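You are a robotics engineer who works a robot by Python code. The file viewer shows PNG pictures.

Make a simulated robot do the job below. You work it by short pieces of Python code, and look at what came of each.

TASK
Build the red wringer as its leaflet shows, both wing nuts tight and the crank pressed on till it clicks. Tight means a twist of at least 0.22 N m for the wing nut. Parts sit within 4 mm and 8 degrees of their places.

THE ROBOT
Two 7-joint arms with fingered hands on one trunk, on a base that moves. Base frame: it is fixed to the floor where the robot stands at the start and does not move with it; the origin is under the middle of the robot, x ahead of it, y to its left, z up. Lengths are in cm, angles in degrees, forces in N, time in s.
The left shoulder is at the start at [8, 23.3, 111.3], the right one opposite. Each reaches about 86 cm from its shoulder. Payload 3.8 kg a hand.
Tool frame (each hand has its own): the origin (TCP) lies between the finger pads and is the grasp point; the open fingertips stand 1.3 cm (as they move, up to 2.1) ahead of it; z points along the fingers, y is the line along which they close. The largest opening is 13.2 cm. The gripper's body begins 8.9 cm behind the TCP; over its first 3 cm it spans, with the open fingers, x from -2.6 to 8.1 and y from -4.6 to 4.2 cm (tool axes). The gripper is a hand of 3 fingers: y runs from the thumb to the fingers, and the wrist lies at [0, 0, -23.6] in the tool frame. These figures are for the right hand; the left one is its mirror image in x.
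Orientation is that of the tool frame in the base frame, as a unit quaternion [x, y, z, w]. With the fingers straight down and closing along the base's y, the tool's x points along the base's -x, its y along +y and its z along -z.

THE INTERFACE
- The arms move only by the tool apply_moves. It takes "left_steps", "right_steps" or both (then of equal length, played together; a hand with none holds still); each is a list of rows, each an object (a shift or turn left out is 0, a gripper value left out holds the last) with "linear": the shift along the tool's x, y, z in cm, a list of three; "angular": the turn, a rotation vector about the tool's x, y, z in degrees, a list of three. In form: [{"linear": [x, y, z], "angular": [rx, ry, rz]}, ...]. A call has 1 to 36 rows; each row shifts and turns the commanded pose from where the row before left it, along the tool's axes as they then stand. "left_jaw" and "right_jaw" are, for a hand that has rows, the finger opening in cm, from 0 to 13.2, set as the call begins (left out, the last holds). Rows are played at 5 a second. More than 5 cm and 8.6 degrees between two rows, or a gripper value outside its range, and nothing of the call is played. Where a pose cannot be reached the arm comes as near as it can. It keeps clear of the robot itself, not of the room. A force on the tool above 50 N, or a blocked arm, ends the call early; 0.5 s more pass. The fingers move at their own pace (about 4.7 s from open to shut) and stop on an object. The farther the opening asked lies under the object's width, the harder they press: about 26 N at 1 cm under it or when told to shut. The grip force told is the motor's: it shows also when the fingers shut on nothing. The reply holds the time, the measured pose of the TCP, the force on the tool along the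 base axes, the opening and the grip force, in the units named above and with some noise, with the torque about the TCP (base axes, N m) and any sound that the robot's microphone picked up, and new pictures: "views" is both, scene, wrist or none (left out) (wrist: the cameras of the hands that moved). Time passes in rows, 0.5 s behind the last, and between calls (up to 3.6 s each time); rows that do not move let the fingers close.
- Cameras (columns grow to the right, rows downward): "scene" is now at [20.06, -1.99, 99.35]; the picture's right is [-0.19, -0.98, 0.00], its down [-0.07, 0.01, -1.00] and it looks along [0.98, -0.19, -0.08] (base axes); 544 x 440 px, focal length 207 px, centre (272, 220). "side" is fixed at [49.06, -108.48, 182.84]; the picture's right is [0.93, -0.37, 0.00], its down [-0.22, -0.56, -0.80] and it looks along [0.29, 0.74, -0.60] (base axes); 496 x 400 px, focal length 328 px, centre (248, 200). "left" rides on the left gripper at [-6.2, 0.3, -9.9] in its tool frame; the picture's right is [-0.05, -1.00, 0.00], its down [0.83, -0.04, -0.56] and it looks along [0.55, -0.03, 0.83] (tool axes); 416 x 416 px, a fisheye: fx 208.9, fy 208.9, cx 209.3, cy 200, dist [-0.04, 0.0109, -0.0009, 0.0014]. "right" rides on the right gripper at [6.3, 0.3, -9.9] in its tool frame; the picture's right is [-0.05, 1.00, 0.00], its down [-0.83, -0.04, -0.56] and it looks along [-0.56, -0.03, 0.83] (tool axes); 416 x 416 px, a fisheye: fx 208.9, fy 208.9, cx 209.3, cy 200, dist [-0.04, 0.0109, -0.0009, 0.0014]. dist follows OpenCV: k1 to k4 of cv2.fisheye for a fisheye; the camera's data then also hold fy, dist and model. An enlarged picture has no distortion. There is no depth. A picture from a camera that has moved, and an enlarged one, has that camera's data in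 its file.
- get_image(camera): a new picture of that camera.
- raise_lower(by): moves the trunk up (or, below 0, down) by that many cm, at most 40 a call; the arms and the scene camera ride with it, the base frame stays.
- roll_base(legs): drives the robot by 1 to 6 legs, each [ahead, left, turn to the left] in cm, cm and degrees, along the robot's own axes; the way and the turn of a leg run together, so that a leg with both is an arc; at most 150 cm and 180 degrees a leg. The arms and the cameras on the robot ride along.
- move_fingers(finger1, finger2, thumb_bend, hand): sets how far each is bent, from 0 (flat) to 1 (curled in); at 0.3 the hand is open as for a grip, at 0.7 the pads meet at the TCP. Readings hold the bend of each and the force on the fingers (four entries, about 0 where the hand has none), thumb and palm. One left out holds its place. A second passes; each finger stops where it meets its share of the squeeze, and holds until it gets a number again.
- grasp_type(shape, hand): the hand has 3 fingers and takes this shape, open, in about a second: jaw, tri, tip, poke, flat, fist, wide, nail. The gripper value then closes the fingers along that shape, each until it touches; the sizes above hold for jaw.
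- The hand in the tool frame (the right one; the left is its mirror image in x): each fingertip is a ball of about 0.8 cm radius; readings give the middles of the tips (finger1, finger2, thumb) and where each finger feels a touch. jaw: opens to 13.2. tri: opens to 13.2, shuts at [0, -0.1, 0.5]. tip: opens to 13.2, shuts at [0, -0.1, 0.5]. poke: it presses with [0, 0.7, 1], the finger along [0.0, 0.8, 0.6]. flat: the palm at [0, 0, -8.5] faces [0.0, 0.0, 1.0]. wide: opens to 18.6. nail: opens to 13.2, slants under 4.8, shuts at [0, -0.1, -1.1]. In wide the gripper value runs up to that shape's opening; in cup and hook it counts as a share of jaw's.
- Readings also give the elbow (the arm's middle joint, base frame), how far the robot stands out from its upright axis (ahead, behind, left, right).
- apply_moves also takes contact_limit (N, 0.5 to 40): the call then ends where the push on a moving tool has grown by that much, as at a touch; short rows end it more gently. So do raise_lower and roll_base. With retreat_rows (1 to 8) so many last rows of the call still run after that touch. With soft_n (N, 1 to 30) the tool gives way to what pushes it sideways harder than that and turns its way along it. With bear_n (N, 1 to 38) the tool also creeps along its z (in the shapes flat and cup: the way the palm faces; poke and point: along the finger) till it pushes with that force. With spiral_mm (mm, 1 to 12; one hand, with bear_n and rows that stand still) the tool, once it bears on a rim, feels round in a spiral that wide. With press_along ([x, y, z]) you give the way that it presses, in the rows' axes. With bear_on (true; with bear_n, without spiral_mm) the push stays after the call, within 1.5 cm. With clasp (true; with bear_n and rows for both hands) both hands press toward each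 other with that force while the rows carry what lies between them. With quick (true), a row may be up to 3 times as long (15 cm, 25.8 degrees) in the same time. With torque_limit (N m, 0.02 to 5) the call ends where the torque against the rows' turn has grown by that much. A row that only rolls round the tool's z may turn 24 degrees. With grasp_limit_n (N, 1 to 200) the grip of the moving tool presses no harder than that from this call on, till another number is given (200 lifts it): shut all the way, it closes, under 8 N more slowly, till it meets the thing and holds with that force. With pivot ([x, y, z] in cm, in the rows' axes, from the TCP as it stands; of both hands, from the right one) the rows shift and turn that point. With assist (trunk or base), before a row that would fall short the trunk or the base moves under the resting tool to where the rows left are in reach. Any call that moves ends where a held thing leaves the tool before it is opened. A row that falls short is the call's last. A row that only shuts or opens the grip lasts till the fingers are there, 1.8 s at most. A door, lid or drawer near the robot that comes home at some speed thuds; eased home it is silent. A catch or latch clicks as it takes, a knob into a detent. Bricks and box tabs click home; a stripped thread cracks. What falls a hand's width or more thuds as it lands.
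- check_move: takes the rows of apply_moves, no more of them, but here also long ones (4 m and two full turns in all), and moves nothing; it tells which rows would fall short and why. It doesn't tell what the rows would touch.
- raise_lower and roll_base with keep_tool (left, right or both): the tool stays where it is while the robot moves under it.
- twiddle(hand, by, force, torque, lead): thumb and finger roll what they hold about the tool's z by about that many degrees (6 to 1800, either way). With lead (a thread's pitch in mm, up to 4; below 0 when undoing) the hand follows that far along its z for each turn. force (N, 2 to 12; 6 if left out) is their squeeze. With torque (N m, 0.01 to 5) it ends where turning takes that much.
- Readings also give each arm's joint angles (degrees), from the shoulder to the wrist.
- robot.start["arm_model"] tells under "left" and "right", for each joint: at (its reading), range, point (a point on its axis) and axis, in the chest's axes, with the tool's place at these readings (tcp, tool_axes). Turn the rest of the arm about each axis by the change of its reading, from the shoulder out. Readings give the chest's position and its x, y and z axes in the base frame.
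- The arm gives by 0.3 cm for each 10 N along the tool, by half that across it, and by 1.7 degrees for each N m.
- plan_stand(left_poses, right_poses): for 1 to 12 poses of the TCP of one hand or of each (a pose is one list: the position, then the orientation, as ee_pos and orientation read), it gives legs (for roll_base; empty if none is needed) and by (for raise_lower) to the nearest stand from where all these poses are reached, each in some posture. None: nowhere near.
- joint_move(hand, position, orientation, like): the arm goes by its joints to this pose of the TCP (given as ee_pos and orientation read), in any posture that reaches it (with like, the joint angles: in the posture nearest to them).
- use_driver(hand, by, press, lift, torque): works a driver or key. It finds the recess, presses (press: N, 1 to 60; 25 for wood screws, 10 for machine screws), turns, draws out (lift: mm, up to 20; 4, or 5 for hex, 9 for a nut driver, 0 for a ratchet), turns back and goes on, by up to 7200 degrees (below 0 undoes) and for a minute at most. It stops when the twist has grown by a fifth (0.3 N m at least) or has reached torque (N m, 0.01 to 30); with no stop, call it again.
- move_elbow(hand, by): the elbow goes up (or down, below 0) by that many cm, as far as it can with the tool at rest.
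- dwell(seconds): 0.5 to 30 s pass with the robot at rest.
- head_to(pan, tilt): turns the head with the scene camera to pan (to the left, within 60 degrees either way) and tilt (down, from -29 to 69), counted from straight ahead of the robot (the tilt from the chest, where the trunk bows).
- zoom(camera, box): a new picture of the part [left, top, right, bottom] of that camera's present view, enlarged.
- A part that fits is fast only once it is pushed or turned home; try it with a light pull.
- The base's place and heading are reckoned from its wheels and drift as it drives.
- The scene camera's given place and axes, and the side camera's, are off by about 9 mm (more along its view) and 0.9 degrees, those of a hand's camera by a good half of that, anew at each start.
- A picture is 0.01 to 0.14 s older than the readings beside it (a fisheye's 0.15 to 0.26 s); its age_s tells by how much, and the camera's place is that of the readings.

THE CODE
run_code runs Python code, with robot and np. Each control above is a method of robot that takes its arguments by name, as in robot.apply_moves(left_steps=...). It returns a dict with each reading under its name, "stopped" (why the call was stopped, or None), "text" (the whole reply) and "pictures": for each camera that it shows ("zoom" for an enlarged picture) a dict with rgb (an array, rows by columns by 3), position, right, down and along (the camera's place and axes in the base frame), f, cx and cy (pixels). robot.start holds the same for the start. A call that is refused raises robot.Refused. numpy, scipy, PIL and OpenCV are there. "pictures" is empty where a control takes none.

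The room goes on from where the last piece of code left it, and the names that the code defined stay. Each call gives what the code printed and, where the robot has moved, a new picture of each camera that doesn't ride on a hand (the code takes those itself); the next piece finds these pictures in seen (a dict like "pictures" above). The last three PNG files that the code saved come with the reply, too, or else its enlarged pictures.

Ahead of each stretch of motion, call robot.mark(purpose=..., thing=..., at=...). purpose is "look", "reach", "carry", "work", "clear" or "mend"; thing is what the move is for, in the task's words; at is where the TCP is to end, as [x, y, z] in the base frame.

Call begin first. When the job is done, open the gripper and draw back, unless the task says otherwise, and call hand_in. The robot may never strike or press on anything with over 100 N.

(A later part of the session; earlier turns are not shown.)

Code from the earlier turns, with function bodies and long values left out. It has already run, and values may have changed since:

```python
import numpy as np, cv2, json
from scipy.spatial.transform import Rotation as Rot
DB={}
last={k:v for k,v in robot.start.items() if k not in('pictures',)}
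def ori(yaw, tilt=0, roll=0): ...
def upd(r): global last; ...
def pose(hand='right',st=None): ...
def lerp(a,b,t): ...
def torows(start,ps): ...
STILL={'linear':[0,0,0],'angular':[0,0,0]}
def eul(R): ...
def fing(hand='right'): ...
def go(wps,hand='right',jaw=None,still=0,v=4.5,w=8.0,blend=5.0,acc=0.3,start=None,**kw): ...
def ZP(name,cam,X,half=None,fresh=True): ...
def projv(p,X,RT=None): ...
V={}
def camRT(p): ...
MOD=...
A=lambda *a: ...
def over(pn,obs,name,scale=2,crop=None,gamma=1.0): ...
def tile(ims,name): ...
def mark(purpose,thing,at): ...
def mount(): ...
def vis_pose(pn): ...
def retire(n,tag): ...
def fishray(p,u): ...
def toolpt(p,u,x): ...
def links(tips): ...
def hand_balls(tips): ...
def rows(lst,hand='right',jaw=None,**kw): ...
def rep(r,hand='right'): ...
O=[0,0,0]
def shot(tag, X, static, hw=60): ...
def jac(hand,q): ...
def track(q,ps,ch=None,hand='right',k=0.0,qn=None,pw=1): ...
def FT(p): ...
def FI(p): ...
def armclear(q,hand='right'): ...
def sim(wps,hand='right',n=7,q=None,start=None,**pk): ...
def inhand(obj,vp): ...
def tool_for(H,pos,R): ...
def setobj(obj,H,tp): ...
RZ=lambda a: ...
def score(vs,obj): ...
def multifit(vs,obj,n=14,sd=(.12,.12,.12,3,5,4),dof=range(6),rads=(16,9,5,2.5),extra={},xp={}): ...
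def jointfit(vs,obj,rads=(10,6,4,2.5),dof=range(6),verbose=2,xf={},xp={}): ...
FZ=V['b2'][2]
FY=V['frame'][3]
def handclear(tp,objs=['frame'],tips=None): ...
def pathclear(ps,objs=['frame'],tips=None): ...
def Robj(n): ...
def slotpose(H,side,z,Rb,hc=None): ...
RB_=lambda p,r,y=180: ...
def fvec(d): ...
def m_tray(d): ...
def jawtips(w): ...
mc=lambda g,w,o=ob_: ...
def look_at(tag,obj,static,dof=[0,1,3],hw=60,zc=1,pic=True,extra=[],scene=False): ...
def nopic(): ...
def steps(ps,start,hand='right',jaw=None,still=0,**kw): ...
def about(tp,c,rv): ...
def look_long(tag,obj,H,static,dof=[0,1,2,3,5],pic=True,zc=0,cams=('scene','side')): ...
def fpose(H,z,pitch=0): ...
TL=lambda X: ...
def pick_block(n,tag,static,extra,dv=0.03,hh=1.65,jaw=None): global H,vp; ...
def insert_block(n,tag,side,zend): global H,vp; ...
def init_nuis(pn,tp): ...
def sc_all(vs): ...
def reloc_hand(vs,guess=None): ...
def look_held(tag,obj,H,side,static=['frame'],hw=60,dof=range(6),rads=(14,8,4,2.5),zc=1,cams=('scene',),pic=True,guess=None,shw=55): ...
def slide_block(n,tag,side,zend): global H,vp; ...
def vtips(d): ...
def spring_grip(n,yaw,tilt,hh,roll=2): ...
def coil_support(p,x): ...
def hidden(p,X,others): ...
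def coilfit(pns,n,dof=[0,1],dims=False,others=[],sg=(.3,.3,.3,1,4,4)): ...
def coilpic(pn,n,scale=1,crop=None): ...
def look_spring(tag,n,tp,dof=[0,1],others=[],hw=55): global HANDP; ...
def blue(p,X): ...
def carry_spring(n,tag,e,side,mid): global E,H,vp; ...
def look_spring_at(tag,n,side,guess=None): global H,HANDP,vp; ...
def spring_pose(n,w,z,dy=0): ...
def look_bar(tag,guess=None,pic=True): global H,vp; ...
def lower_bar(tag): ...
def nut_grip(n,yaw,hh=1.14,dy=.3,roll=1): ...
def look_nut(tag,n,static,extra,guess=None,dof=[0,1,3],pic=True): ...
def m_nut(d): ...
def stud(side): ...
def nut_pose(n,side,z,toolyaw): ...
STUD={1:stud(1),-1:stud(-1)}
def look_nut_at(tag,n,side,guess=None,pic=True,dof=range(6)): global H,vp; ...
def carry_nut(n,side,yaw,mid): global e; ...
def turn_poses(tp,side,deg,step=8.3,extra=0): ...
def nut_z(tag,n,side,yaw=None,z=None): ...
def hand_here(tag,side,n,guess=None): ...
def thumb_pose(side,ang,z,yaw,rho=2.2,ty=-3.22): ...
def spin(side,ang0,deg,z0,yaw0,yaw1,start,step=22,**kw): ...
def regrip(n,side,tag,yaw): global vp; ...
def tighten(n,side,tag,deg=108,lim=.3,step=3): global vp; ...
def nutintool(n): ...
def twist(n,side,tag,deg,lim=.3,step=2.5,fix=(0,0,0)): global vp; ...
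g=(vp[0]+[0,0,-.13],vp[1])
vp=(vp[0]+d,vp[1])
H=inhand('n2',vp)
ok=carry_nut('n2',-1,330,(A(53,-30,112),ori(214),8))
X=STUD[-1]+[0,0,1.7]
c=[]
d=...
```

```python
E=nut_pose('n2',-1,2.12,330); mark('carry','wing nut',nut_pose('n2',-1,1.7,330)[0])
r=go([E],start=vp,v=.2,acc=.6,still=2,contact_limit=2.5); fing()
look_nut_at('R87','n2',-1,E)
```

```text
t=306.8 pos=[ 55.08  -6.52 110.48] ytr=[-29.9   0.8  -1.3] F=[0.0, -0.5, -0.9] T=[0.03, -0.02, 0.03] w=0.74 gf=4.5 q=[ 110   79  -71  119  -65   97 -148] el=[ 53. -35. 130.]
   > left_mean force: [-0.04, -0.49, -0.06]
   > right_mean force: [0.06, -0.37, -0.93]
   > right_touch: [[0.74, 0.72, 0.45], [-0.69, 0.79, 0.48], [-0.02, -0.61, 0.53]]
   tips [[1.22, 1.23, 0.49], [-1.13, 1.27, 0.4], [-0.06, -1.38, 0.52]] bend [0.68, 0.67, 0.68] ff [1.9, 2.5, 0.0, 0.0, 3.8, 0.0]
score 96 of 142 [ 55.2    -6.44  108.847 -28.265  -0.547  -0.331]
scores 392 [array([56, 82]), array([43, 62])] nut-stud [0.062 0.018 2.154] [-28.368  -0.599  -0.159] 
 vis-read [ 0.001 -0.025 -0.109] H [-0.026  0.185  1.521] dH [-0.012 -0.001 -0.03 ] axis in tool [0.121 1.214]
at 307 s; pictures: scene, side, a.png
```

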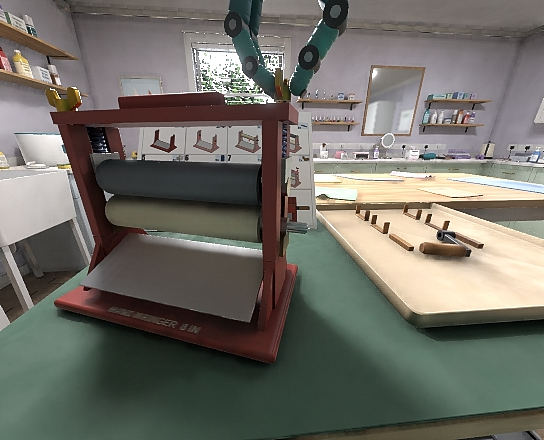

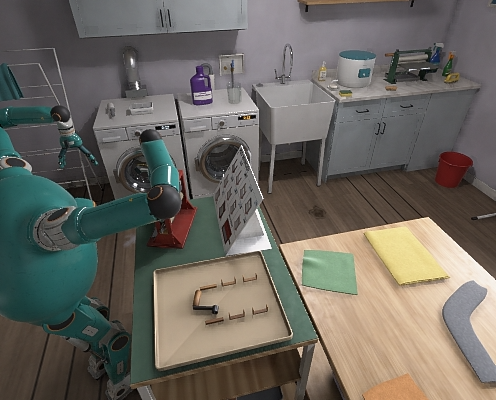

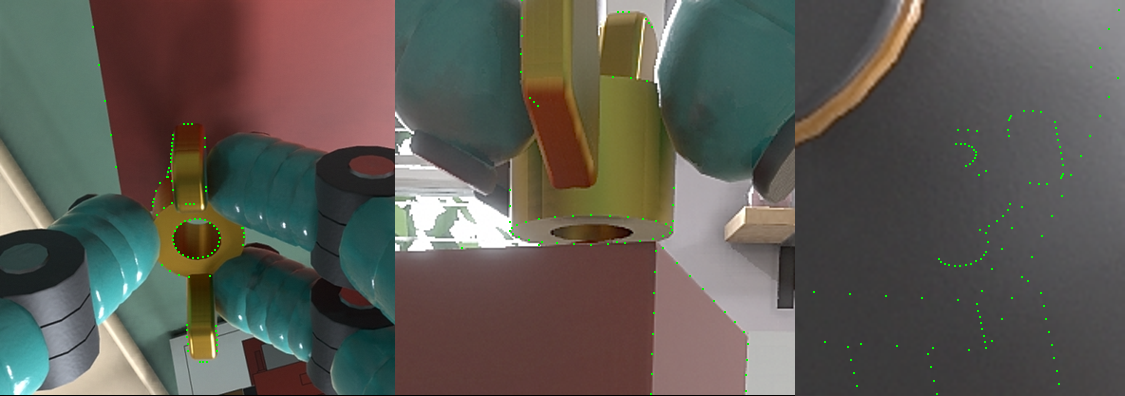

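```python
E=nut_pose('n2',-1,1.66,330); E1=nut_pose('n2',-1,2.05,330)
r=steps([E1]+[lerp(E1,E,t) for t in (.25,.5,.75,1)],vp,still=2,contact_limit=2.5); fing()
look_nut_at('R88','n2',-1,E)
```

```text
t=308.4 pos=[ 54.95  -6.56 110.16] ytr=[-30.4   0.3  -1.5] F=[-0.4, -0.8, 1.4] T=[0.02, 0.01, 0.02] w=0.7 gf=4.4 q=[ 109   80  -71  119  -65   97 -148] el=[ 54. -36. 130.]
   > left_mean force: [-0.5, -0.22, 0.12]
   > right_mean force: [-0.62, -0.08, 0.38]
   > right_touch: [[0.73, 0.81, 0.56], [-0.77, 0.79, 0.52], [0.01, -0.58, 0.55]]
   tips [[1.19, 1.17, 0.68], [-1.13, 1.27, 0.4], [-0.01, -1.32, 0.51]] bend [0.67, 0.68, 0.68] ff [2.1, 3.1, 0.0, 0.0, 3.7, 0.1]
score 76 of 108 [ 55.115  -6.472 108.414 -29.837  -1.208  -0.512]
scores 385 [array([56, 78]), array([20, 31])] nut-stud [-0.021 -0.01   1.724] [-29.769  -1.043  -0.318] 
 vis-read [ 0.06  -0.033 -0.214] H [-0.016  0.201  1.526] dH [0.01  0.016 0.004] axis in tool [-0.766  1.221]
at 308 s; pictures: scene, side, a.png
```

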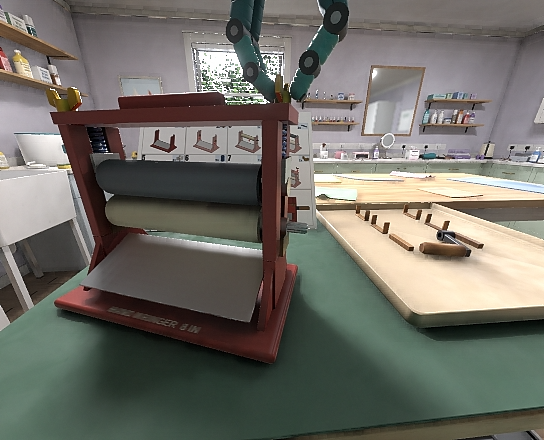

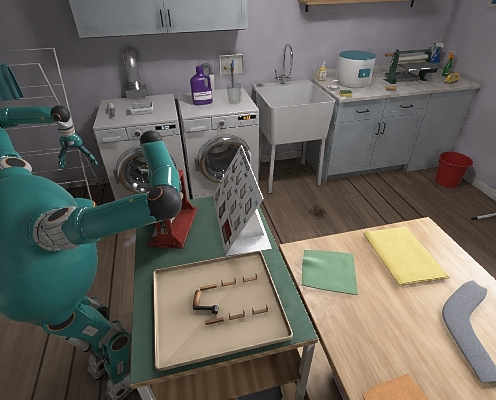

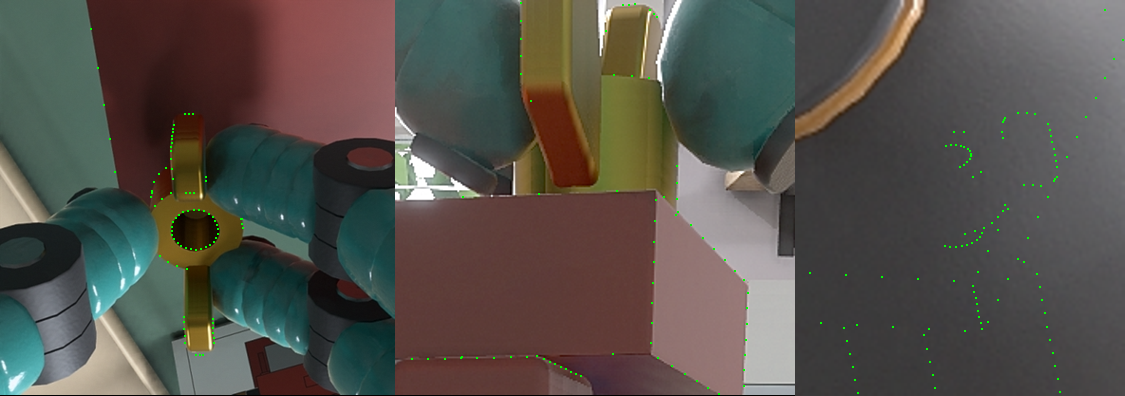

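```python
s0=(vp[0]+[.01,.005,0],vp[1])
ps=turn_poses(s0,-1,298,extra=.06); mark('work','wing nut',ps[-1][0])
r=steps(ps,vp,torque_limit=.15,contact_limit=8); fing()
g=min(ps[5:],key=lambda p:(p[1].inv()*pose()[1]).magnitude())
look_nut_at('R89','n2',-1,g)
```

```text
t=316.1 pos=[ 55.18  -6.57 110.  ] ytr=[32.   0.4 -1.4] F=[0.0, -0.3, -0.1] T=[-0.03, 0.04, 0.04] w=0.77 gf=4.9 q=[130  80 -99 120 -62  85 144] el=[ 50. -36. 135.]
   > right_touch: [[0.61, 0.75, 0.59], [-1.25, 0.86, 0.61], [0.01, -0.46, 0.5]]
   tips [[1.26, 1.16, 0.48], [-1.2, 1.43, 0.54], [-0.03, -1.19, 0.42]] bend [0.68, 0.67, 0.68] ff [1.0, 3.6, 0.0, 0.0, 3.6, 0.0]
score 47 of 101 [ 55.056  -6.438 108.25   29.523  -2.826   3.513]
scores 168 [array([38, 76]), array([ 8, 24])] nut-stud [-0.069  0.021  1.587] [29.319 -2.846  3.614] 
 vis-read [-0.106 -0.142 -0.213] H [-0.126  0.277  1.502] dH [-0.111  0.075 -0.023] axis in tool [-2.574  4.804]
at 316 s; pictures: scene, side, a.png
```

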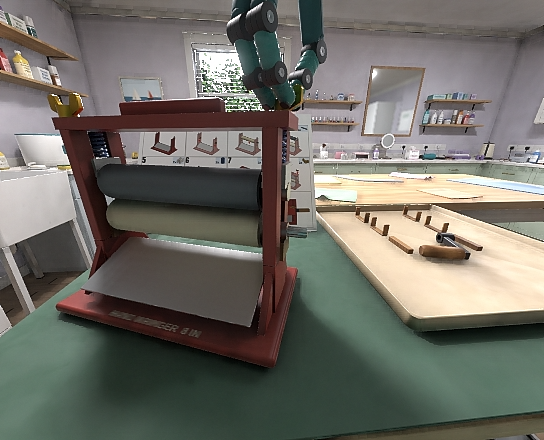

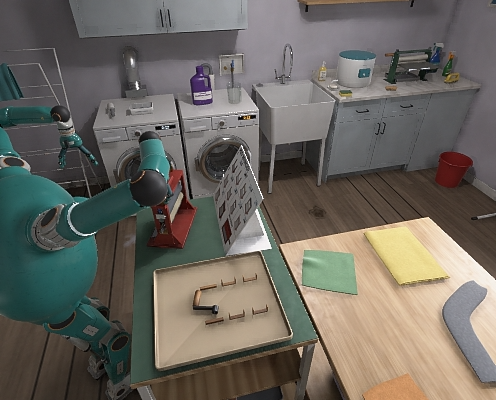

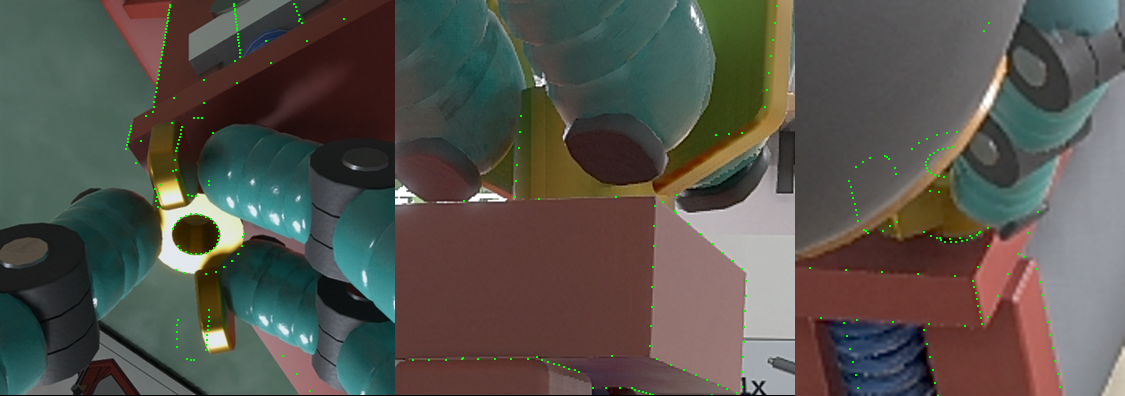

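```python
mark('work','wing nut',pose()[0]+[0,0,.3])
r=rows([[0,0,-.15],[0,0,-.15],O,O],contact_limit=5); fing()
g=(ps[-1][0]+[0,0,.3],ps[-1][1]); V['n2']=A(*STUD[-1][:2],STUD[-1][2]+1.6,42,0,0)
vp=hand_here('R90',-1,'-n2',g); multifit({'R90':['n2']},'n2',n=10,sd=(0,0,.1,6,0,0),dof=[2,3]); print(V['n2'][2]-STUD[-1][2])
nut_z('R90c','n2',-1)
tile([over('R90',['n2','bar','frame'],None,1.1),over('R90c',['n2','bar'],None,1.1,gamma=.8)],'a.png'); print(last['trunk travel left (down, up)'],last['chest position'])
```

```text
t=317.3 pos=[ 55.2   -6.48 110.31] ytr=[32.2  0.4 -1.4] F=[-0.9, 1.0, -0.2] T=[-0.03, 0.01, 0.04] w=0.72 gf=3.0 q=[130  80 -99 120 -62  85 144] el=[ 50. -36. 136.]
   > left_mean force: [0.18, -0.23, -0.06]
   > right_mean force: [-0.79, 0.3, -0.13]
   > right_touch: [-, [-1.21, 0.71, 0.69], [-0.1, -0.64, 0.87]]
   tips [[1.19, 0.96, 0.51], [-1.2, 1.43, 0.54], [-0.04, -1.08, 0.42]] bend [0.69, 0.67, 0.68] ff [0.3, 2.5, 0.0, 0.0, 2.1, 0.0]
hand score 211 vis-read [-0.143 -0.187 -0.121]
score 27 of 55 [ 55.132  -6.455 108.27   44.531   0.      0.   ]
1.5783359047324836
score 20 of 29 [ 55.132  -6.455 108.267  37.152   0.      0.   ]
nut z 1.575 yaw 37.2
[-46.7, 1.4] [11.61, -2.91, 117.44]
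at 317 s; pictures: scene, side, a.png
```

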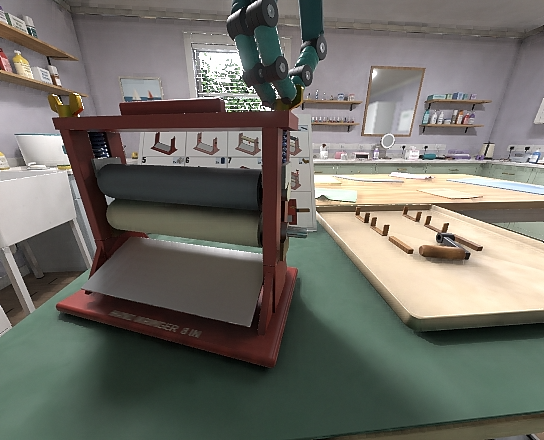

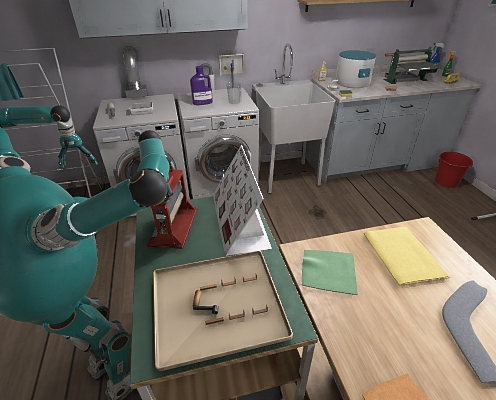

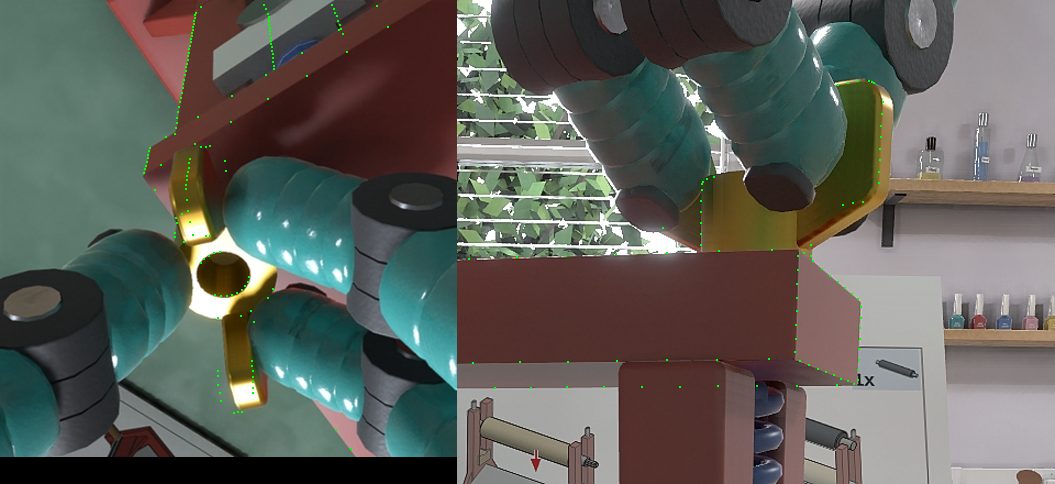

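```python
def thumb_pose(side,ang,z,yaw,rho=2.2,ty=-3.72):
    R=ori(yaw); a=np.radians(ang); return STUD[side]+[rho*np.cos(a),rho*np.sin(a),z]-R.apply([0,ty,.38]),R
C0=(STUD[-1]+[0,0,1.58+1.55+.38],ori(32)); print(C0[0]-vp[0],eul(vp[1]))
ps0=[(C0[0],ori(y)) for y in np.linspace(32,190,8)]
for p in ps0: print(handclear(p,['bar','n2'],jawtips(5.6)))
```

```text
[0.075 0.211 0.013] [32.154  0.374 -1.524]
{'f1': (1.02, 'bar'), 'f2': (1.02, 'bar'), 'th': (2.1, 'n2'), 'body': (8.39, 'n2'), 'cam': (8.65, 'n2'), 'back': (4.8, 'bar')}
{'f1': (1.02, 'bar'), 'f2': (1.02, 'bar'), 'th': (2.1, 'n2'), 'body': (8.39, 'n2'), 'cam': (8.67, 'n2'), 'back': (4.8, 'bar')}
{'f1': (1.09, 'bar'), 'f2': (1.02, 'bar'), 'th': (1.84, 'n2'), 'body': (8.39, 'n2'), 'cam': (8.71, 'n2'), 'back': (4.8, 'bar')}
{'f1': (0.92, 'n2'), 'f2': (1.02, 'bar'), 'th': (1.18, 'n2'), 'body': (8.39, 'n2'), 'cam': (8.82, 'n2'), 'back': (4.8, 'bar')}
{'f1': (0.97, 'n2'), 'f2': (1.13, 'n2'), 'th': (0.86, 'n2'), 'body': (8.39, 'n2'), 'cam': (9.0, 'bar'), 'back': (4.8, 'bar')}
{'f1': (1.46, 'n2'), 'f2': (0.91, 'n2'), 'th': (0.98, 'n2'), 'body': (8.39, 'n2'), 'cam': (8.9, 'n2'), 'back': (4.8, 'bar')}
{'f1': (2.02, 'bar'), 'f2': (1.1, 'n2'), 'th': (1.12, 'bar'), 'body': (8.39, 'n2'), 'cam': (8.75, 'n2'), 'back': (4.8, 'bar')}
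{'f1': (2.14, 'n2'), 'f2': (1.7, 'n2'), 'th': (1.12, 'bar'), 'body': (8.39, 'n2'), 'cam': (8.7, 'n2'), 'back': (4.8, 'bar')}
at 317 s; pictures: none, as the robot has not moved
```

```python
def thumb_pose(side,ang,z,yaw,rho=2.2,ty=-3.42):
    R=ori(yaw); a=np.radians(ang); return STUD[side]+[rho*np.cos(a),rho*np.sin(a),z]-R.apply([0,ty,.38]),R
T0=thumb_pose(-1,92,3.13,192)
mark('reach','wing nut',T0[0])
rs=[STILL]*3+torows(vp,[lerp(vp,C0,.5),C0])+[{'linear':[0,0,0],'angular':[0,0,float(-a)]} for a in (12,22,23,23,23,23,20)]
c1=(C0[0],ori(32+146)); rs+=torows(c1,[lerp(c1,T0,.55),T0])+[STILL]
r=upd(robot.apply_moves(right_steps=rs,right_jaw=5.0,contact_limit=5)); rep(r); fing()
vp=hand_here('R91',-1,'-n2',T0); multifit({'R91':['n2']},'n2',n=10,sd=(0,0,.1,6,0,0),dof=[2,3]); print(V['n2'][2]-STUD[-1][2], vp[0]-T0[0])
nut_z('R91c','n2',-1)
tile([over('R91',['n2','bar','frame'],None,1.1),over('R91c',['n2','bar'],None,1.1,gamma=.8)],'a.png')
```

```text
t=321.8 pos=[ 55.87  -7.55 110.36] ytr=[-168.1    0.2   -0.1] F=[-0.7, 0.1, -0.3] T=[-0.02, -0.01, 0.0] w=4.96 gf=0.1 q=[118  83 -83 119 -64  91 -16] el=[ 51. -37. 132.]
   tips [[1.24, 3.29, 0.53], [-1.26, 3.23, 0.55], [0.03, -3.35, 0.36]] bend [0.55, 0.55, 0.55] ff [0.1, 0.1, 0.0, 0.0, 0.0, 0.0]
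hand score 413 vis-read [-0.074 -0.228 -0.157]
score 61 of 104 [ 55.132  -6.455 108.342  45.165   0.      0.   ]
1.650366627975174 [ 0.03  -0.176  0.001]
score 31 of 46 [ 55.132  -6.455 108.309  48.328   0.      0.   ]
nut z 1.617 yaw 48.3
at 322 s; pictures: scene, side, a.png
```

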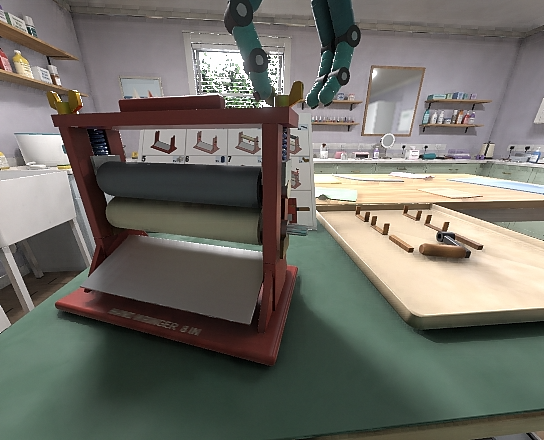

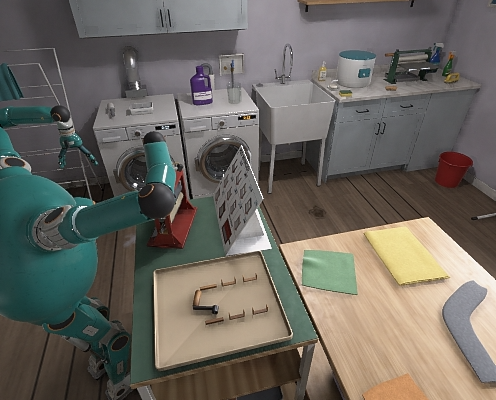

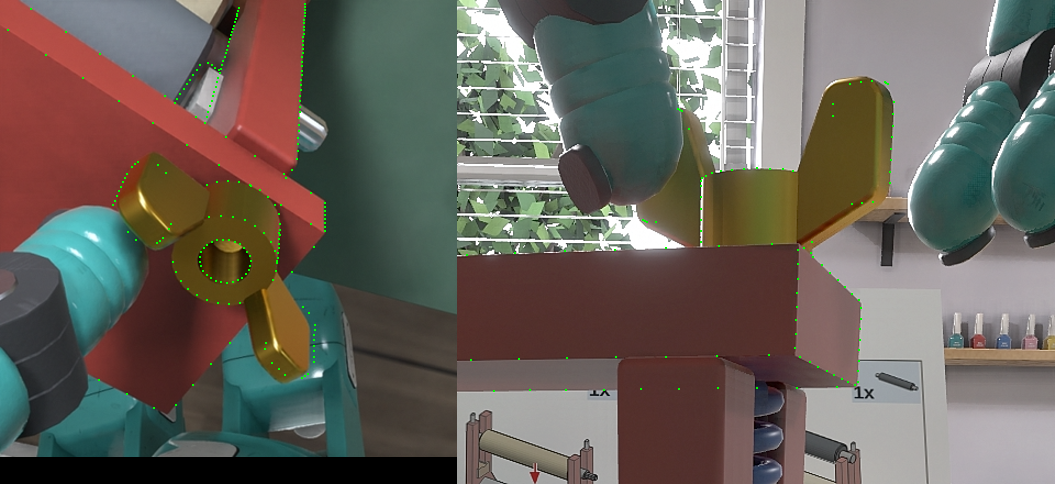

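```python
mark('work','wing nut',thumb_pose(-1,92,2.9,205)[0])
r,ps=spin(-1,92,720,3.16,192,205,vp,contact_limit=7); fing()
nut_z('R92c','n2',-1,yaw=63,z=1.37); vp=hand_here('R92',-1,'-n2',ps[-1]); multifit({'R92':['n2']},'n2',n=10,sd=(0,0,0,6,0,0),dof=[3]); print(vp[0]-ps[-1][0])
tile([over('R92',['n2','bar','frame'],None,1.1),over('R92c',['n2','bar'],None,1.1,gamma=.8)],'a.png')
```

```text
{'f1': 2.93, 'f2': 2.59, 'th': 0.92, 'body': 9.0, 'cam': 9.0, 'back': 4.8}
t=333.3 pos=[ 56.55  -7.01 110.06] ytr=[-154.9    0.1    0.1] F=[-1.5, 0.7, 0.9] T=[0.02, 0.02, 0.05] w=5.05 gf=0.1 q=[115  82 -82 118 -65  92 -29] el=[ 52. -36. 132.]
   > right_touch: [-, -, [0.41, -2.85, 0.35]]
   tips [[1.24, 3.29, 0.53], [-1.26, 3.23, 0.55], [-0.04, -3.51, 0.4]] bend [0.55, 0.55, 0.54] ff [0.0, 0.0, 0.0, 0.1, 1.7, 0.1]
score 22 of 42 [ 55.132  -6.455 108.069  63.96    0.      0.   ]
nut z 1.377 yaw 64.0
hand score 375 vis-read [-0.103 -0.241 -0.203]
score 52 of 99 [ 55.132  -6.455 108.069  73.002   0.      0.   ]
[-0.053  0.105 -0.125]
at 333 s; pictures: scene, side, a.png
```

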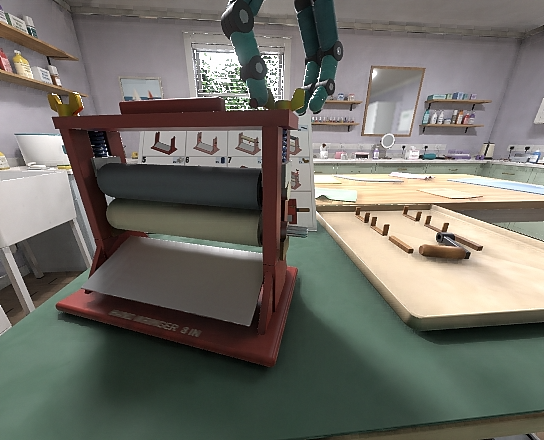

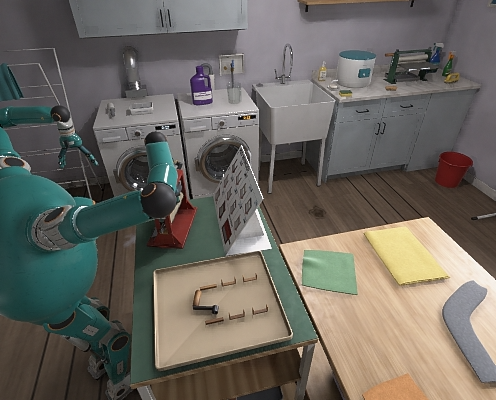

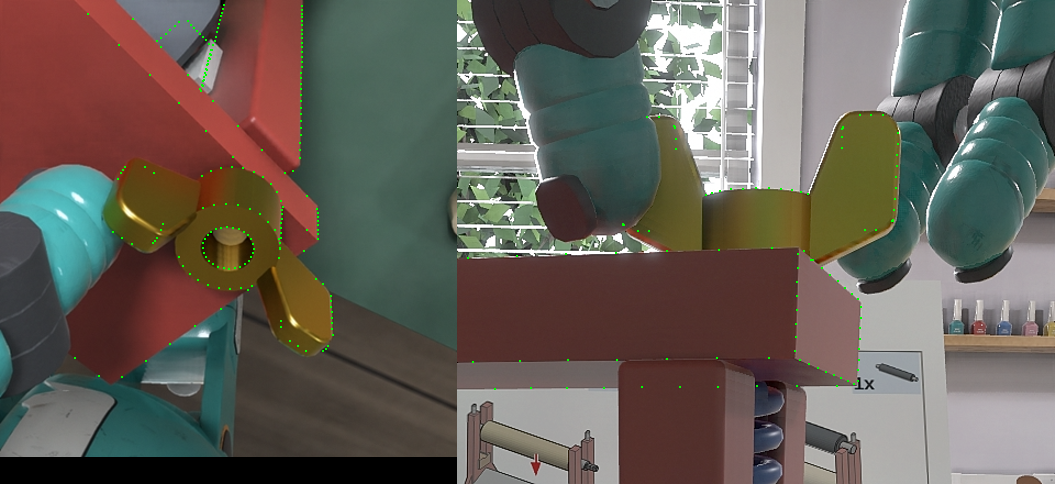

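```python
mark('work','wing nut',thumb_pose(-1,92-440,2.76,148)[0])
r,ps=spin(-1,92,440,2.91,205,148,(vp[0]+[0,0,.03],vp[1]),contact_limit=6); fing()
nut_z('R93c','n2',-1,yaw=-7,z=1.23); vp=hand_here('R93',-1,'-n2',ps[-1]); multifit({'R93':['n2']},'n2',n=10,sd=(0,0,0,6,0,0),dof=[3]); print(vp[0]-ps[-1][0]); nutintool('n2')
tile([over('R93',['n2','bar','frame'],None,1.1),over('R93c',['n2','bar'],None,1.1,gamma=.8)],'a.png')
```

```text
{'f1': 2.49, 'f2': 2.44, 'th': 0.75, 'body': 9.0, 'cam': 9.0, 'back': 4.8}
t=340.6 pos=[ 55.7   -8.58 109.84] ytr=[148.1  -0.2   0.2] F=[0.5, 2.5, -0.1] T=[-0.01, 0.02, -0.02] w=5.04 gf=0.1 q=[121  86 -87 121 -64  90  28] el=[ 51. -38. 132.]
   > right_touch: [-, -, [0.07, -2.69, 0.49]]
   tips [[1.24, 3.29, 0.53], [-1.26, 3.23, 0.55], [-0.04, -3.51, 0.4]] bend [0.55, 0.55, 0.55] ff [0.1, 0.0, 0.0, 0.1, 1.7, 0.0]
score 31 of 46 [ 55.132  -6.455 107.918  -6.148   0.      0.   ]
nut z 1.227 yaw -6.1
hand score 468 vis-read [-0.063 -0.166 -0.061]
score 62 of 101 [ 55.132  -6.455 107.918  -3.348   0.      0.   ]
[ 0.165  0.153 -0.05 ]
nut centre in tool [-1.634 -1.683  0.661] wing 151.6595324775584
at 341 s; pictures: scene, side, a.png
```

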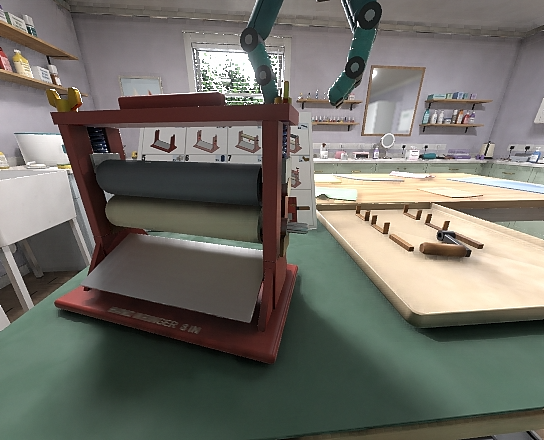

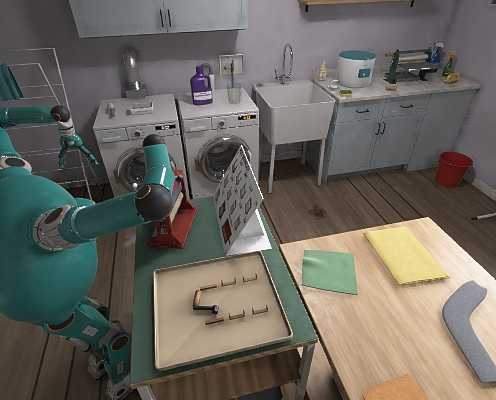

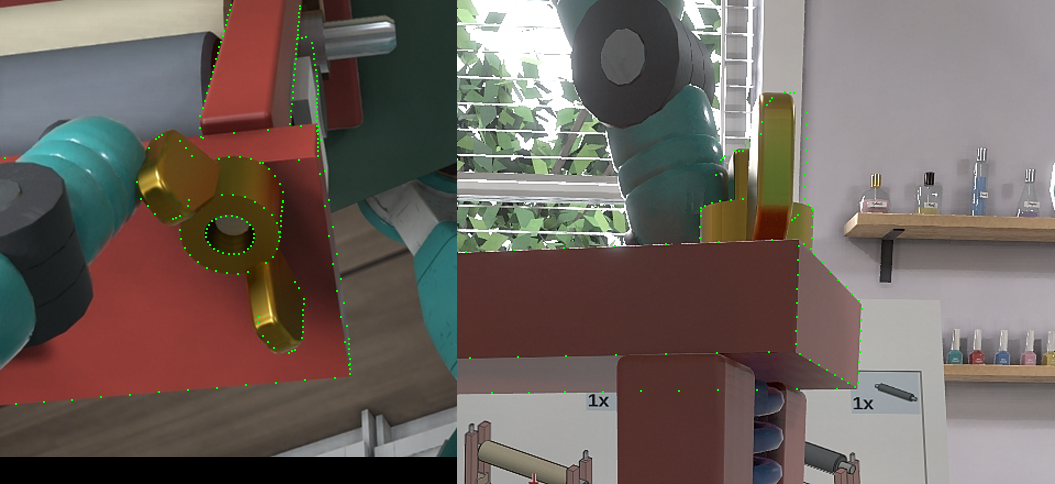

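```python
sh=A(-1.05,-1.65,.16); tg=(vp[0]+vp[1].apply(sh),vp[1]); mark('reach','wing nut',tg[0])
r=rows([sh*.4,sh*.35,sh*.25,O,O,O,O],jaw=1.6); fing()
vp=hand_here('R94',-1,'-n2',tg); multifit({'R94':['n2']},'n2',n=8,sd=(0,0,0,6,0,0),dof=[3]); nutintool('n2'); over('R94',['n2','bar'],'a.png',1.2);
```

```text
t=342.5 pos=[ 55.76  -6.78 109.79] ytr=[148.2  -0.2   0.2] F=[0.5, 0.2, -0.5] T=[0.0, 0.02, 0.02] w=1.58 gf=0.1 q=[121  82 -87 120 -64  89  29] el=[ 52. -36. 133.]
   > left_mean force: [-0.23, -0.03, -0.04]
   > right_mean force: [-0.27, -0.14, -0.18]
   tips [[1.23, 1.61, 0.56], [-1.15, 1.56, 0.5], [0.0, -1.76, 0.39]] bend [0.65, 0.65, 0.65] ff [0.1, 0.0, 0.1, 0.1, 0.1, 0.1]
hand score 354 vis-read [-0.209 -0.136 -0.186]
score 56 of 102 [ 55.132  -6.455 107.918  -8.653   0.      0.   ]
nut centre in tool [-0.601 -0.169  0.483] wing 156.6377391916927
at 343 s; pictures: scene, side, a.png
```

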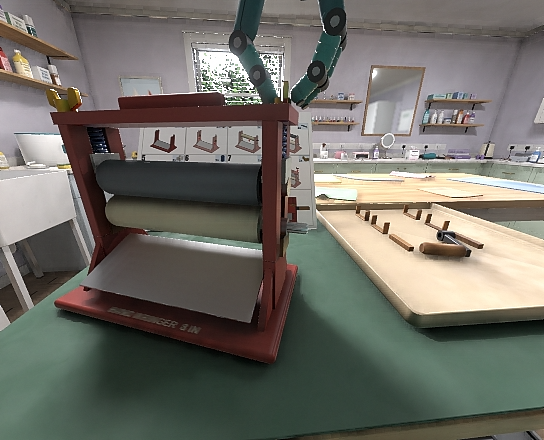

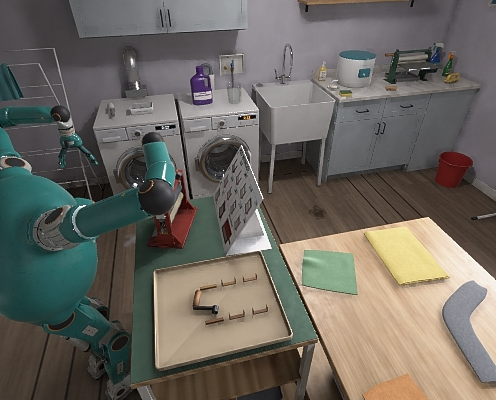

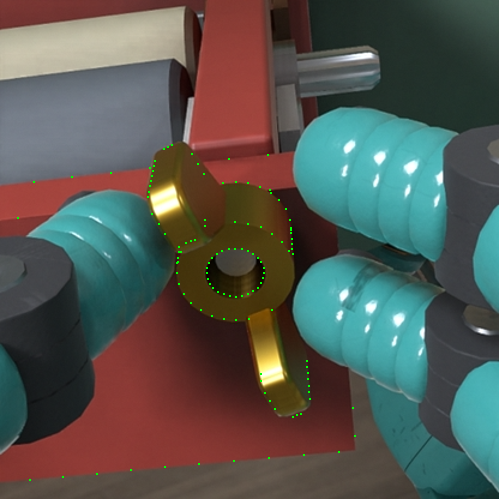

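```python
s2=(vp[0]+vp[1].apply([-.04,-.14,0]),vp[1]); ps=turn_poses(s2,-1,133,3.7); mark('work','wing nut',ps[-1][0])
r=steps(ps,vp,torque_limit=.28,contact_limit=8); fing()
g=min(ps,key=lambda p:(p[1].inv()*pose()[1]).magnitude())
V['n2'][3]=eul(pose()[1])[0]-137; V['n2'][2]=STUD[-1][2]+1.208
vp=hand_here('R95',-1,'-n2',(g[0],pose()[1])); multifit({'R95':['n2']},'n2',n=8,sd=(0,0,0,6,0,0),dof=[3]); nutintool('n2'); over('R95',['n2','bar'],'a.png',1.2);
```

```text
t=350.9 pos=[ 54.74  -6.7  109.7 ] ytr=[40.9 -0.1  0.1] F=[0.9, -0.9, 0.4] T=[-0.01, 0.02, 0.23] w=1.62 gf=0.0 q=[129  82 -97 121 -62  85 136] el=[ 50. -36. 135.]
   > right_touch: [-, [-1.51, 1.23, 0.57], [0.36, -1.31, 0.37]]
   > stopped in row 30 (right hand): the torque grew by the amount asked; the commanded pose is now the measured one
   tips [[1.23, 1.61, 0.56], [-1.28, 1.72, 0.57], [0.0, -1.76, 0.39]] bend [0.65, 0.65, 0.65] ff [0.0, 6.5, 0.0, 0.0, 7.8, 0.0]
hand score 268 vis-read [-0.097 -0.077 -0.113]
score 42 of 86 [ 55.132  -6.455 107.9   -96.114   0.      0.   ]
nut centre in tool [-0.58  -0.075  0.487] wing 136.78144433005505
at 351 s; pictures: scene, side, a.png
```

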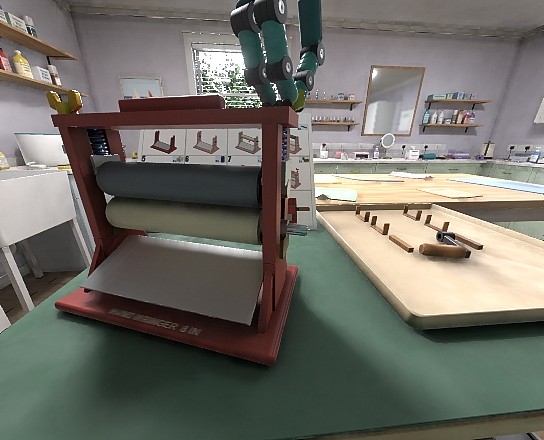

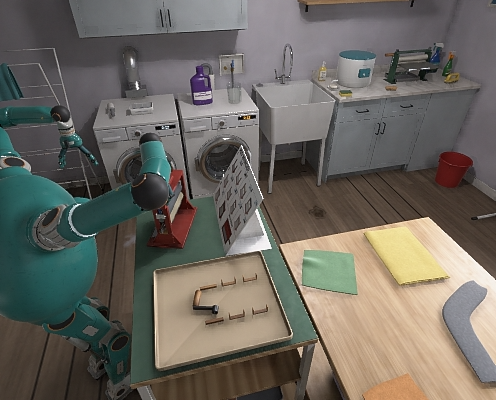

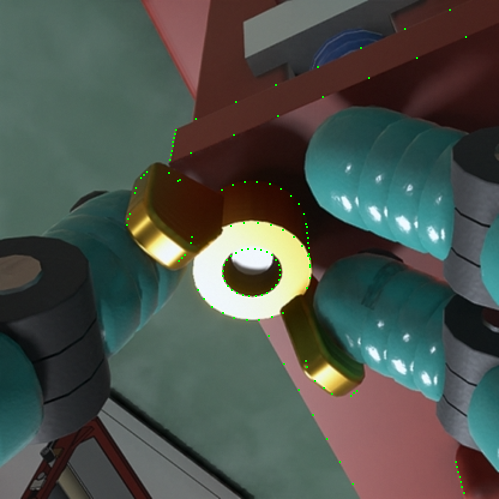

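```python
ps=turn_poses(vp,-1,8,2); mark('work','wing nut',ps[-1][0])
r=steps(ps,vp,still=2,torque_limit=.15,contact_limit=10); fing()
V['n2'][3]=eul(pose()[1])[0]-137
vp=hand_here('R96',-1,'-n2',(ps[-1][0],pose()[1])); multifit({'R96':['n2']},'n2',n=8,sd=(0,0,0,6,0,0),dof=[3]); nutintool('n2'); over('R96',['n2','bar','frame'],'a.png',1.2);
```

```text
t=352.7 pos=[ 54.7   -6.65 109.69] ytr=[34.   0.2  0.2] F=[1.1, -0.4, 0.7] T=[0.0, 0.0, 0.3] w=1.64 gf=0.1 q=[129  82 -98 121 -62  84 143] el=[ 50. -36. 135.]
   > right_touch: [-, [-1.5, 1.27, 0.53], [0.46, -1.29, 0.4]]
   > stopped in row 5 (right hand): the torque grew by the amount asked; the commanded pose is now the measured one
   tips [[1.23, 1.61, 0.56], [-1.17, 1.73, 0.56], [-0.03, -1.74, 0.37]] bend [0.65, 0.65, 0.65] ff [0.0, 9.4, 0.0, 0.0, 10.5, 0.0]
hand score 202 vis-read [-0.093 -0.073 -0.097]
score 44 of 97 [  55.132   -6.455  107.9   -110.86     0.       0.   ]
nut centre in tool [-0.584 -0.071  0.494] wing 144.8177883437619
at 353 s; pictures: scene, side, a.png
```

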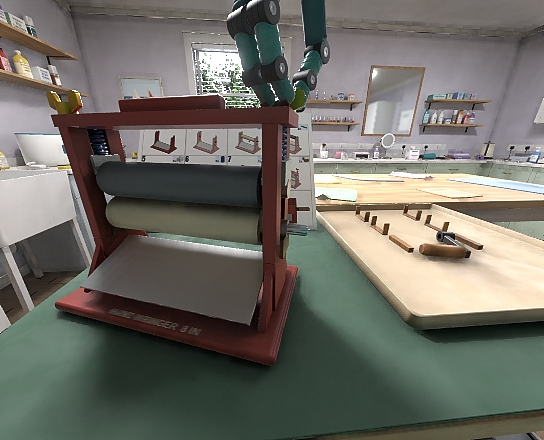

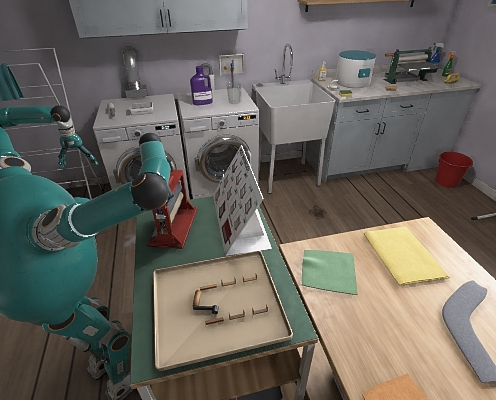

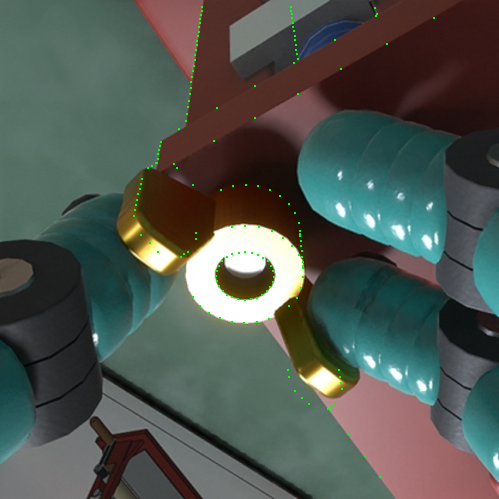

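```python
V['n2'][3]=-103
print({k:V[k] for k in ['cream','grey','b1','b2',MOD['cream'][1],MOD['frame'][1],MOD['b1'][1],MOD['grey'][1]]})
STUB=FT([-.05,-14,-10.31])
ZP('K1','scene',V['crank'][:3]+[-3,3,0]); ZP('K2','side',V['crank'][:3]+[-2,3,0]); ZP('K3','scene',STUB)
tile([over('K1',[],None,1,gamma=.8),over('K2',[],None,1.1,gamma=.8),over('K3',[],None,1,gamma=.7)],'a.png')
```

```text
{'cream': array([ 58.562,   4.697,  96.379, -27.507,  -0.28 ,   0.007]), 'grey': array([ 58.567,   4.703, 100.768, -27.337,  -0.056,   0.007]), 'b1': array([ 63.926,  14.836,  93.538, -27.343,   0.027,   0.018]), 'b2': array([ 53.28 ,  -5.555,  93.511, -27.569,  -0.18 ,   0.015]), 'd_roller': array([ 2.198, 10.184,  0.971, 12.779,  0.573,  2.02 ]), 'd_frame': array([ 2.047, 11.49 ,  1.959,  1.397, 13.167,  1.846]), 'd_block': array([3.399, 2.324, 2.012, 1.501, 2.19 ])}
at 353 s; pictures: a.png
```

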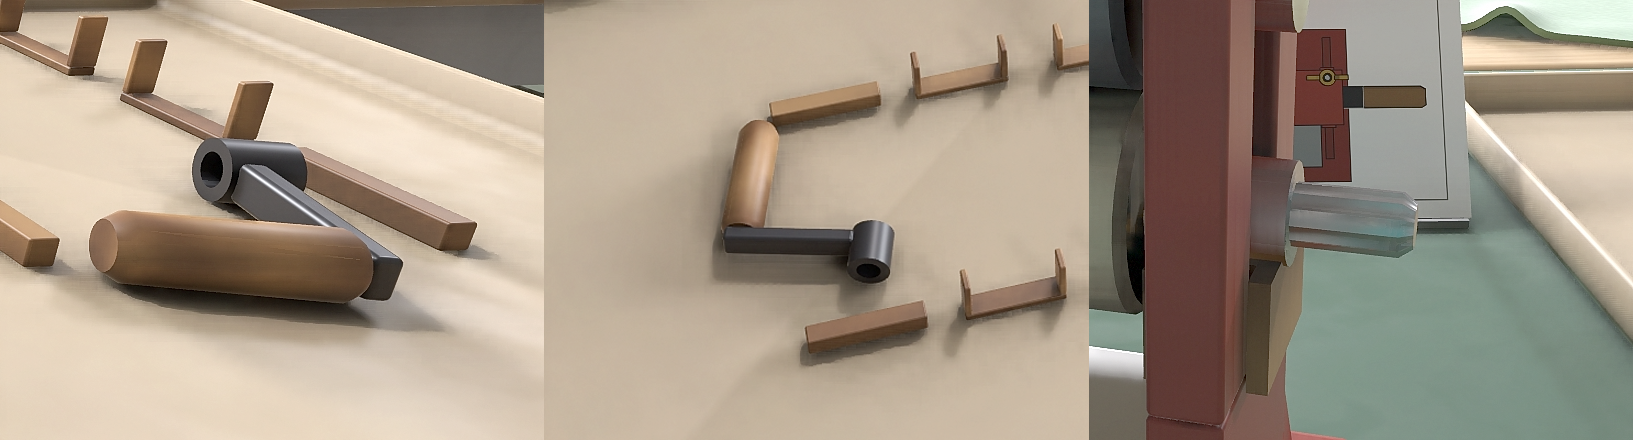

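```python
for l in links(jawtips(9)): print(np.round(l,2))
def crank_H(t=10,yth=-.4,yf=-2.85,hth=0.0,hf=None):
    # tool pose in crank coords -> H (crank in tool)
    hf=(1.03+1.2*np.sin(np.radians(t))-1.09) if hf is None else hf
    th=A(-1.85,yth,hth); fm=A(6.8+1.85,yf,hf); d=fm-th; L=np.linalg.norm(d); y=d/L
    z0=A(0,0,-1); z0=z0-y*(z0@y); z0/=np.linalg.norm(z0); x0=np.cross(y,z0)
    s=np.sign(x0[1]); z=z0*np.cos(np.radians(t))+s*x0*np.sin(np.radians(t)); x=np.cross(y,z)
    R=Rot.from_matrix(np.c_[x,y,z])*Rot.from_euler('x',-np.arctan2(.1,L))
    p=(th+fm)/2-R.apply([0,-.075,.43])
    return (R.inv().apply(-p),R.inv()),L-1.69
SH=A(-.05,0,-10.31)
def crank_pose(Hc,vin,phi):  # vin: v of the hub's inner face
    return tool_for(Hc,FT(SH+[0,vin-1.1,0]),RZ(FY)*Rot.from_euler('y',phi,degrees=True))
OB=['frame','bar','n2','w2','b2','grey','cream','leaf']
for t in (5,10,15):
    Hc,w=crank_H(t)
    for phi in (10,20,30,40):
        tp=crank_pose(Hc,-12.7,phi); print(t,phi,round(w,2),np.round(eul(tp[1])),handclear(tp,OB,jawtips(w)))
```

```text
[[ 1.2   5.27  0.48]
 [ 1.2   5.91 -1.62]
 [ 1.2   5.58 -4.96]
 [ 1.2   2.8  -9.3 ]]
[[-1.2   5.27  0.48]
 [-1.2   5.91 -1.62]
 [-1.2   5.58 -4.96]
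 [-1.2   2.8  -9.3 ]]
[[ 0.   -5.42  0.38]
 [ 0.   -5.7  -1.8 ]
 [ 0.   -5.78 -5.15]
 [ 0.   -2.8  -9.3 ]]
5 10 9.09 [-131.   -3.   -9.] {'f1': (4.87, 'frame'), 'f2': (5.89, 'bar'), 'th': (0.46, 'cream'), 'body': (-0.24, 'bar'), 'cam': (1.22, 'frame'), 'back': (0.85, 'n2')}
5 20 9.09 [-131.   -0.  -19.] {'f1': (5.54, 'frame'), 'f2': (6.63, 'frame'), 'th': (0.47, 'cream'), 'body': (0.24, 'bar'), 'cam': (2.68, 'frame'), 'back': (2.61, 'n2')}
5 30 9.09 [-132.    2.  -28.] {'f1': (5.01, 'frame'), 'f2': (6.24, 'frame'), 'th': (0.47, 'cream'), 'body': (1.06, 'frame'), 'cam': (3.95, 'frame'), 'back': (4.59, 'n2')}
5 40 9.09 [-134.    6.  -38.] {'f1': (4.32, 'frame'), 'f2': (5.77, 'frame'), 'th': (0.47, 'cream'), 'body': (2.4, 'frame'), 'cam': (5.05, 'frame'), 'back': (4.8, 'b2')}
10 10 9.09 [-131.   -8.   -8.] {'f1': (5.06, 'bar'), 'f2': (6.33, 'bar'), 'th': (0.46, 'cream'), 'body': (0.46, 'bar'), 'cam': (1.18, 'frame'), 'back': (1.61, 'n2')}
10 20 9.09 [-131.   -5.  -18.] {'f1': (5.6, 'frame'), 'f2': (6.62, 'frame'), 'th': (0.47, 'cream'), 'body': (0.45, 'bar'), 'cam': (2.7, 'frame'), 'back': (3.03, 'n2')}
10 30 9.09 [-132.   -3.  -28.] {'f1': (5.1, 'frame'), 'f2': (6.23, 'frame'), 'th': (0.47, 'cream'), 'body': (1.41, 'frame'), 'cam': (4.03, 'frame'), 'back': (4.79, 'n2')}
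10 40 9.09 [-134.    1.  -37.] {'f1': (4.43, 'frame'), 'f2': (5.76, 'frame'), 'th': (0.47, 'cream'), 'body': (2.54, 'frame'), 'cam': (5.16, 'frame'), 'back': (4.8, 'b2')}
15 10 9.09 [-131.  -13.   -8.] {'f1': (5.35, 'bar'), 'f2': (6.83, 'bar'), 'th': (0.46, 'cream'), 'body': (1.27, 'bar'), 'cam': (1.16, 'frame'), 'back': (2.54, 'n2')}
15 20 9.09 [-131.  -10.  -18.] {'f1': (5.66, 'frame'), 'f2': (6.61, 'frame'), 'th': (0.47, 'cream'), 'body': (1.34, 'bar'), 'cam': (2.75, 'frame'), 'back': (3.63, 'n2')}
15 30 9.09 [-132.   -8.  -27.] {'f1': (5.19, 'frame'), 'f2': (6.22, 'frame'), 'th': (0.47, 'cream'), 'body': (2.01, 'frame'), 'cam': (4.13, 'frame'), 'back': (4.8, 'b2')}
15 40 9.09 [-134.   -4.  -37.] {'f1': (4.54, 'frame'), 'f2': (5.75, 'frame'), 'th': (0.47, 'cream'), 'body': (2.85, 'frame'), 'cam': (5.29, 'frame'), 'back': (4.8, 'b2')}
at 353 s; pictures: none, as the robot has not moved
```

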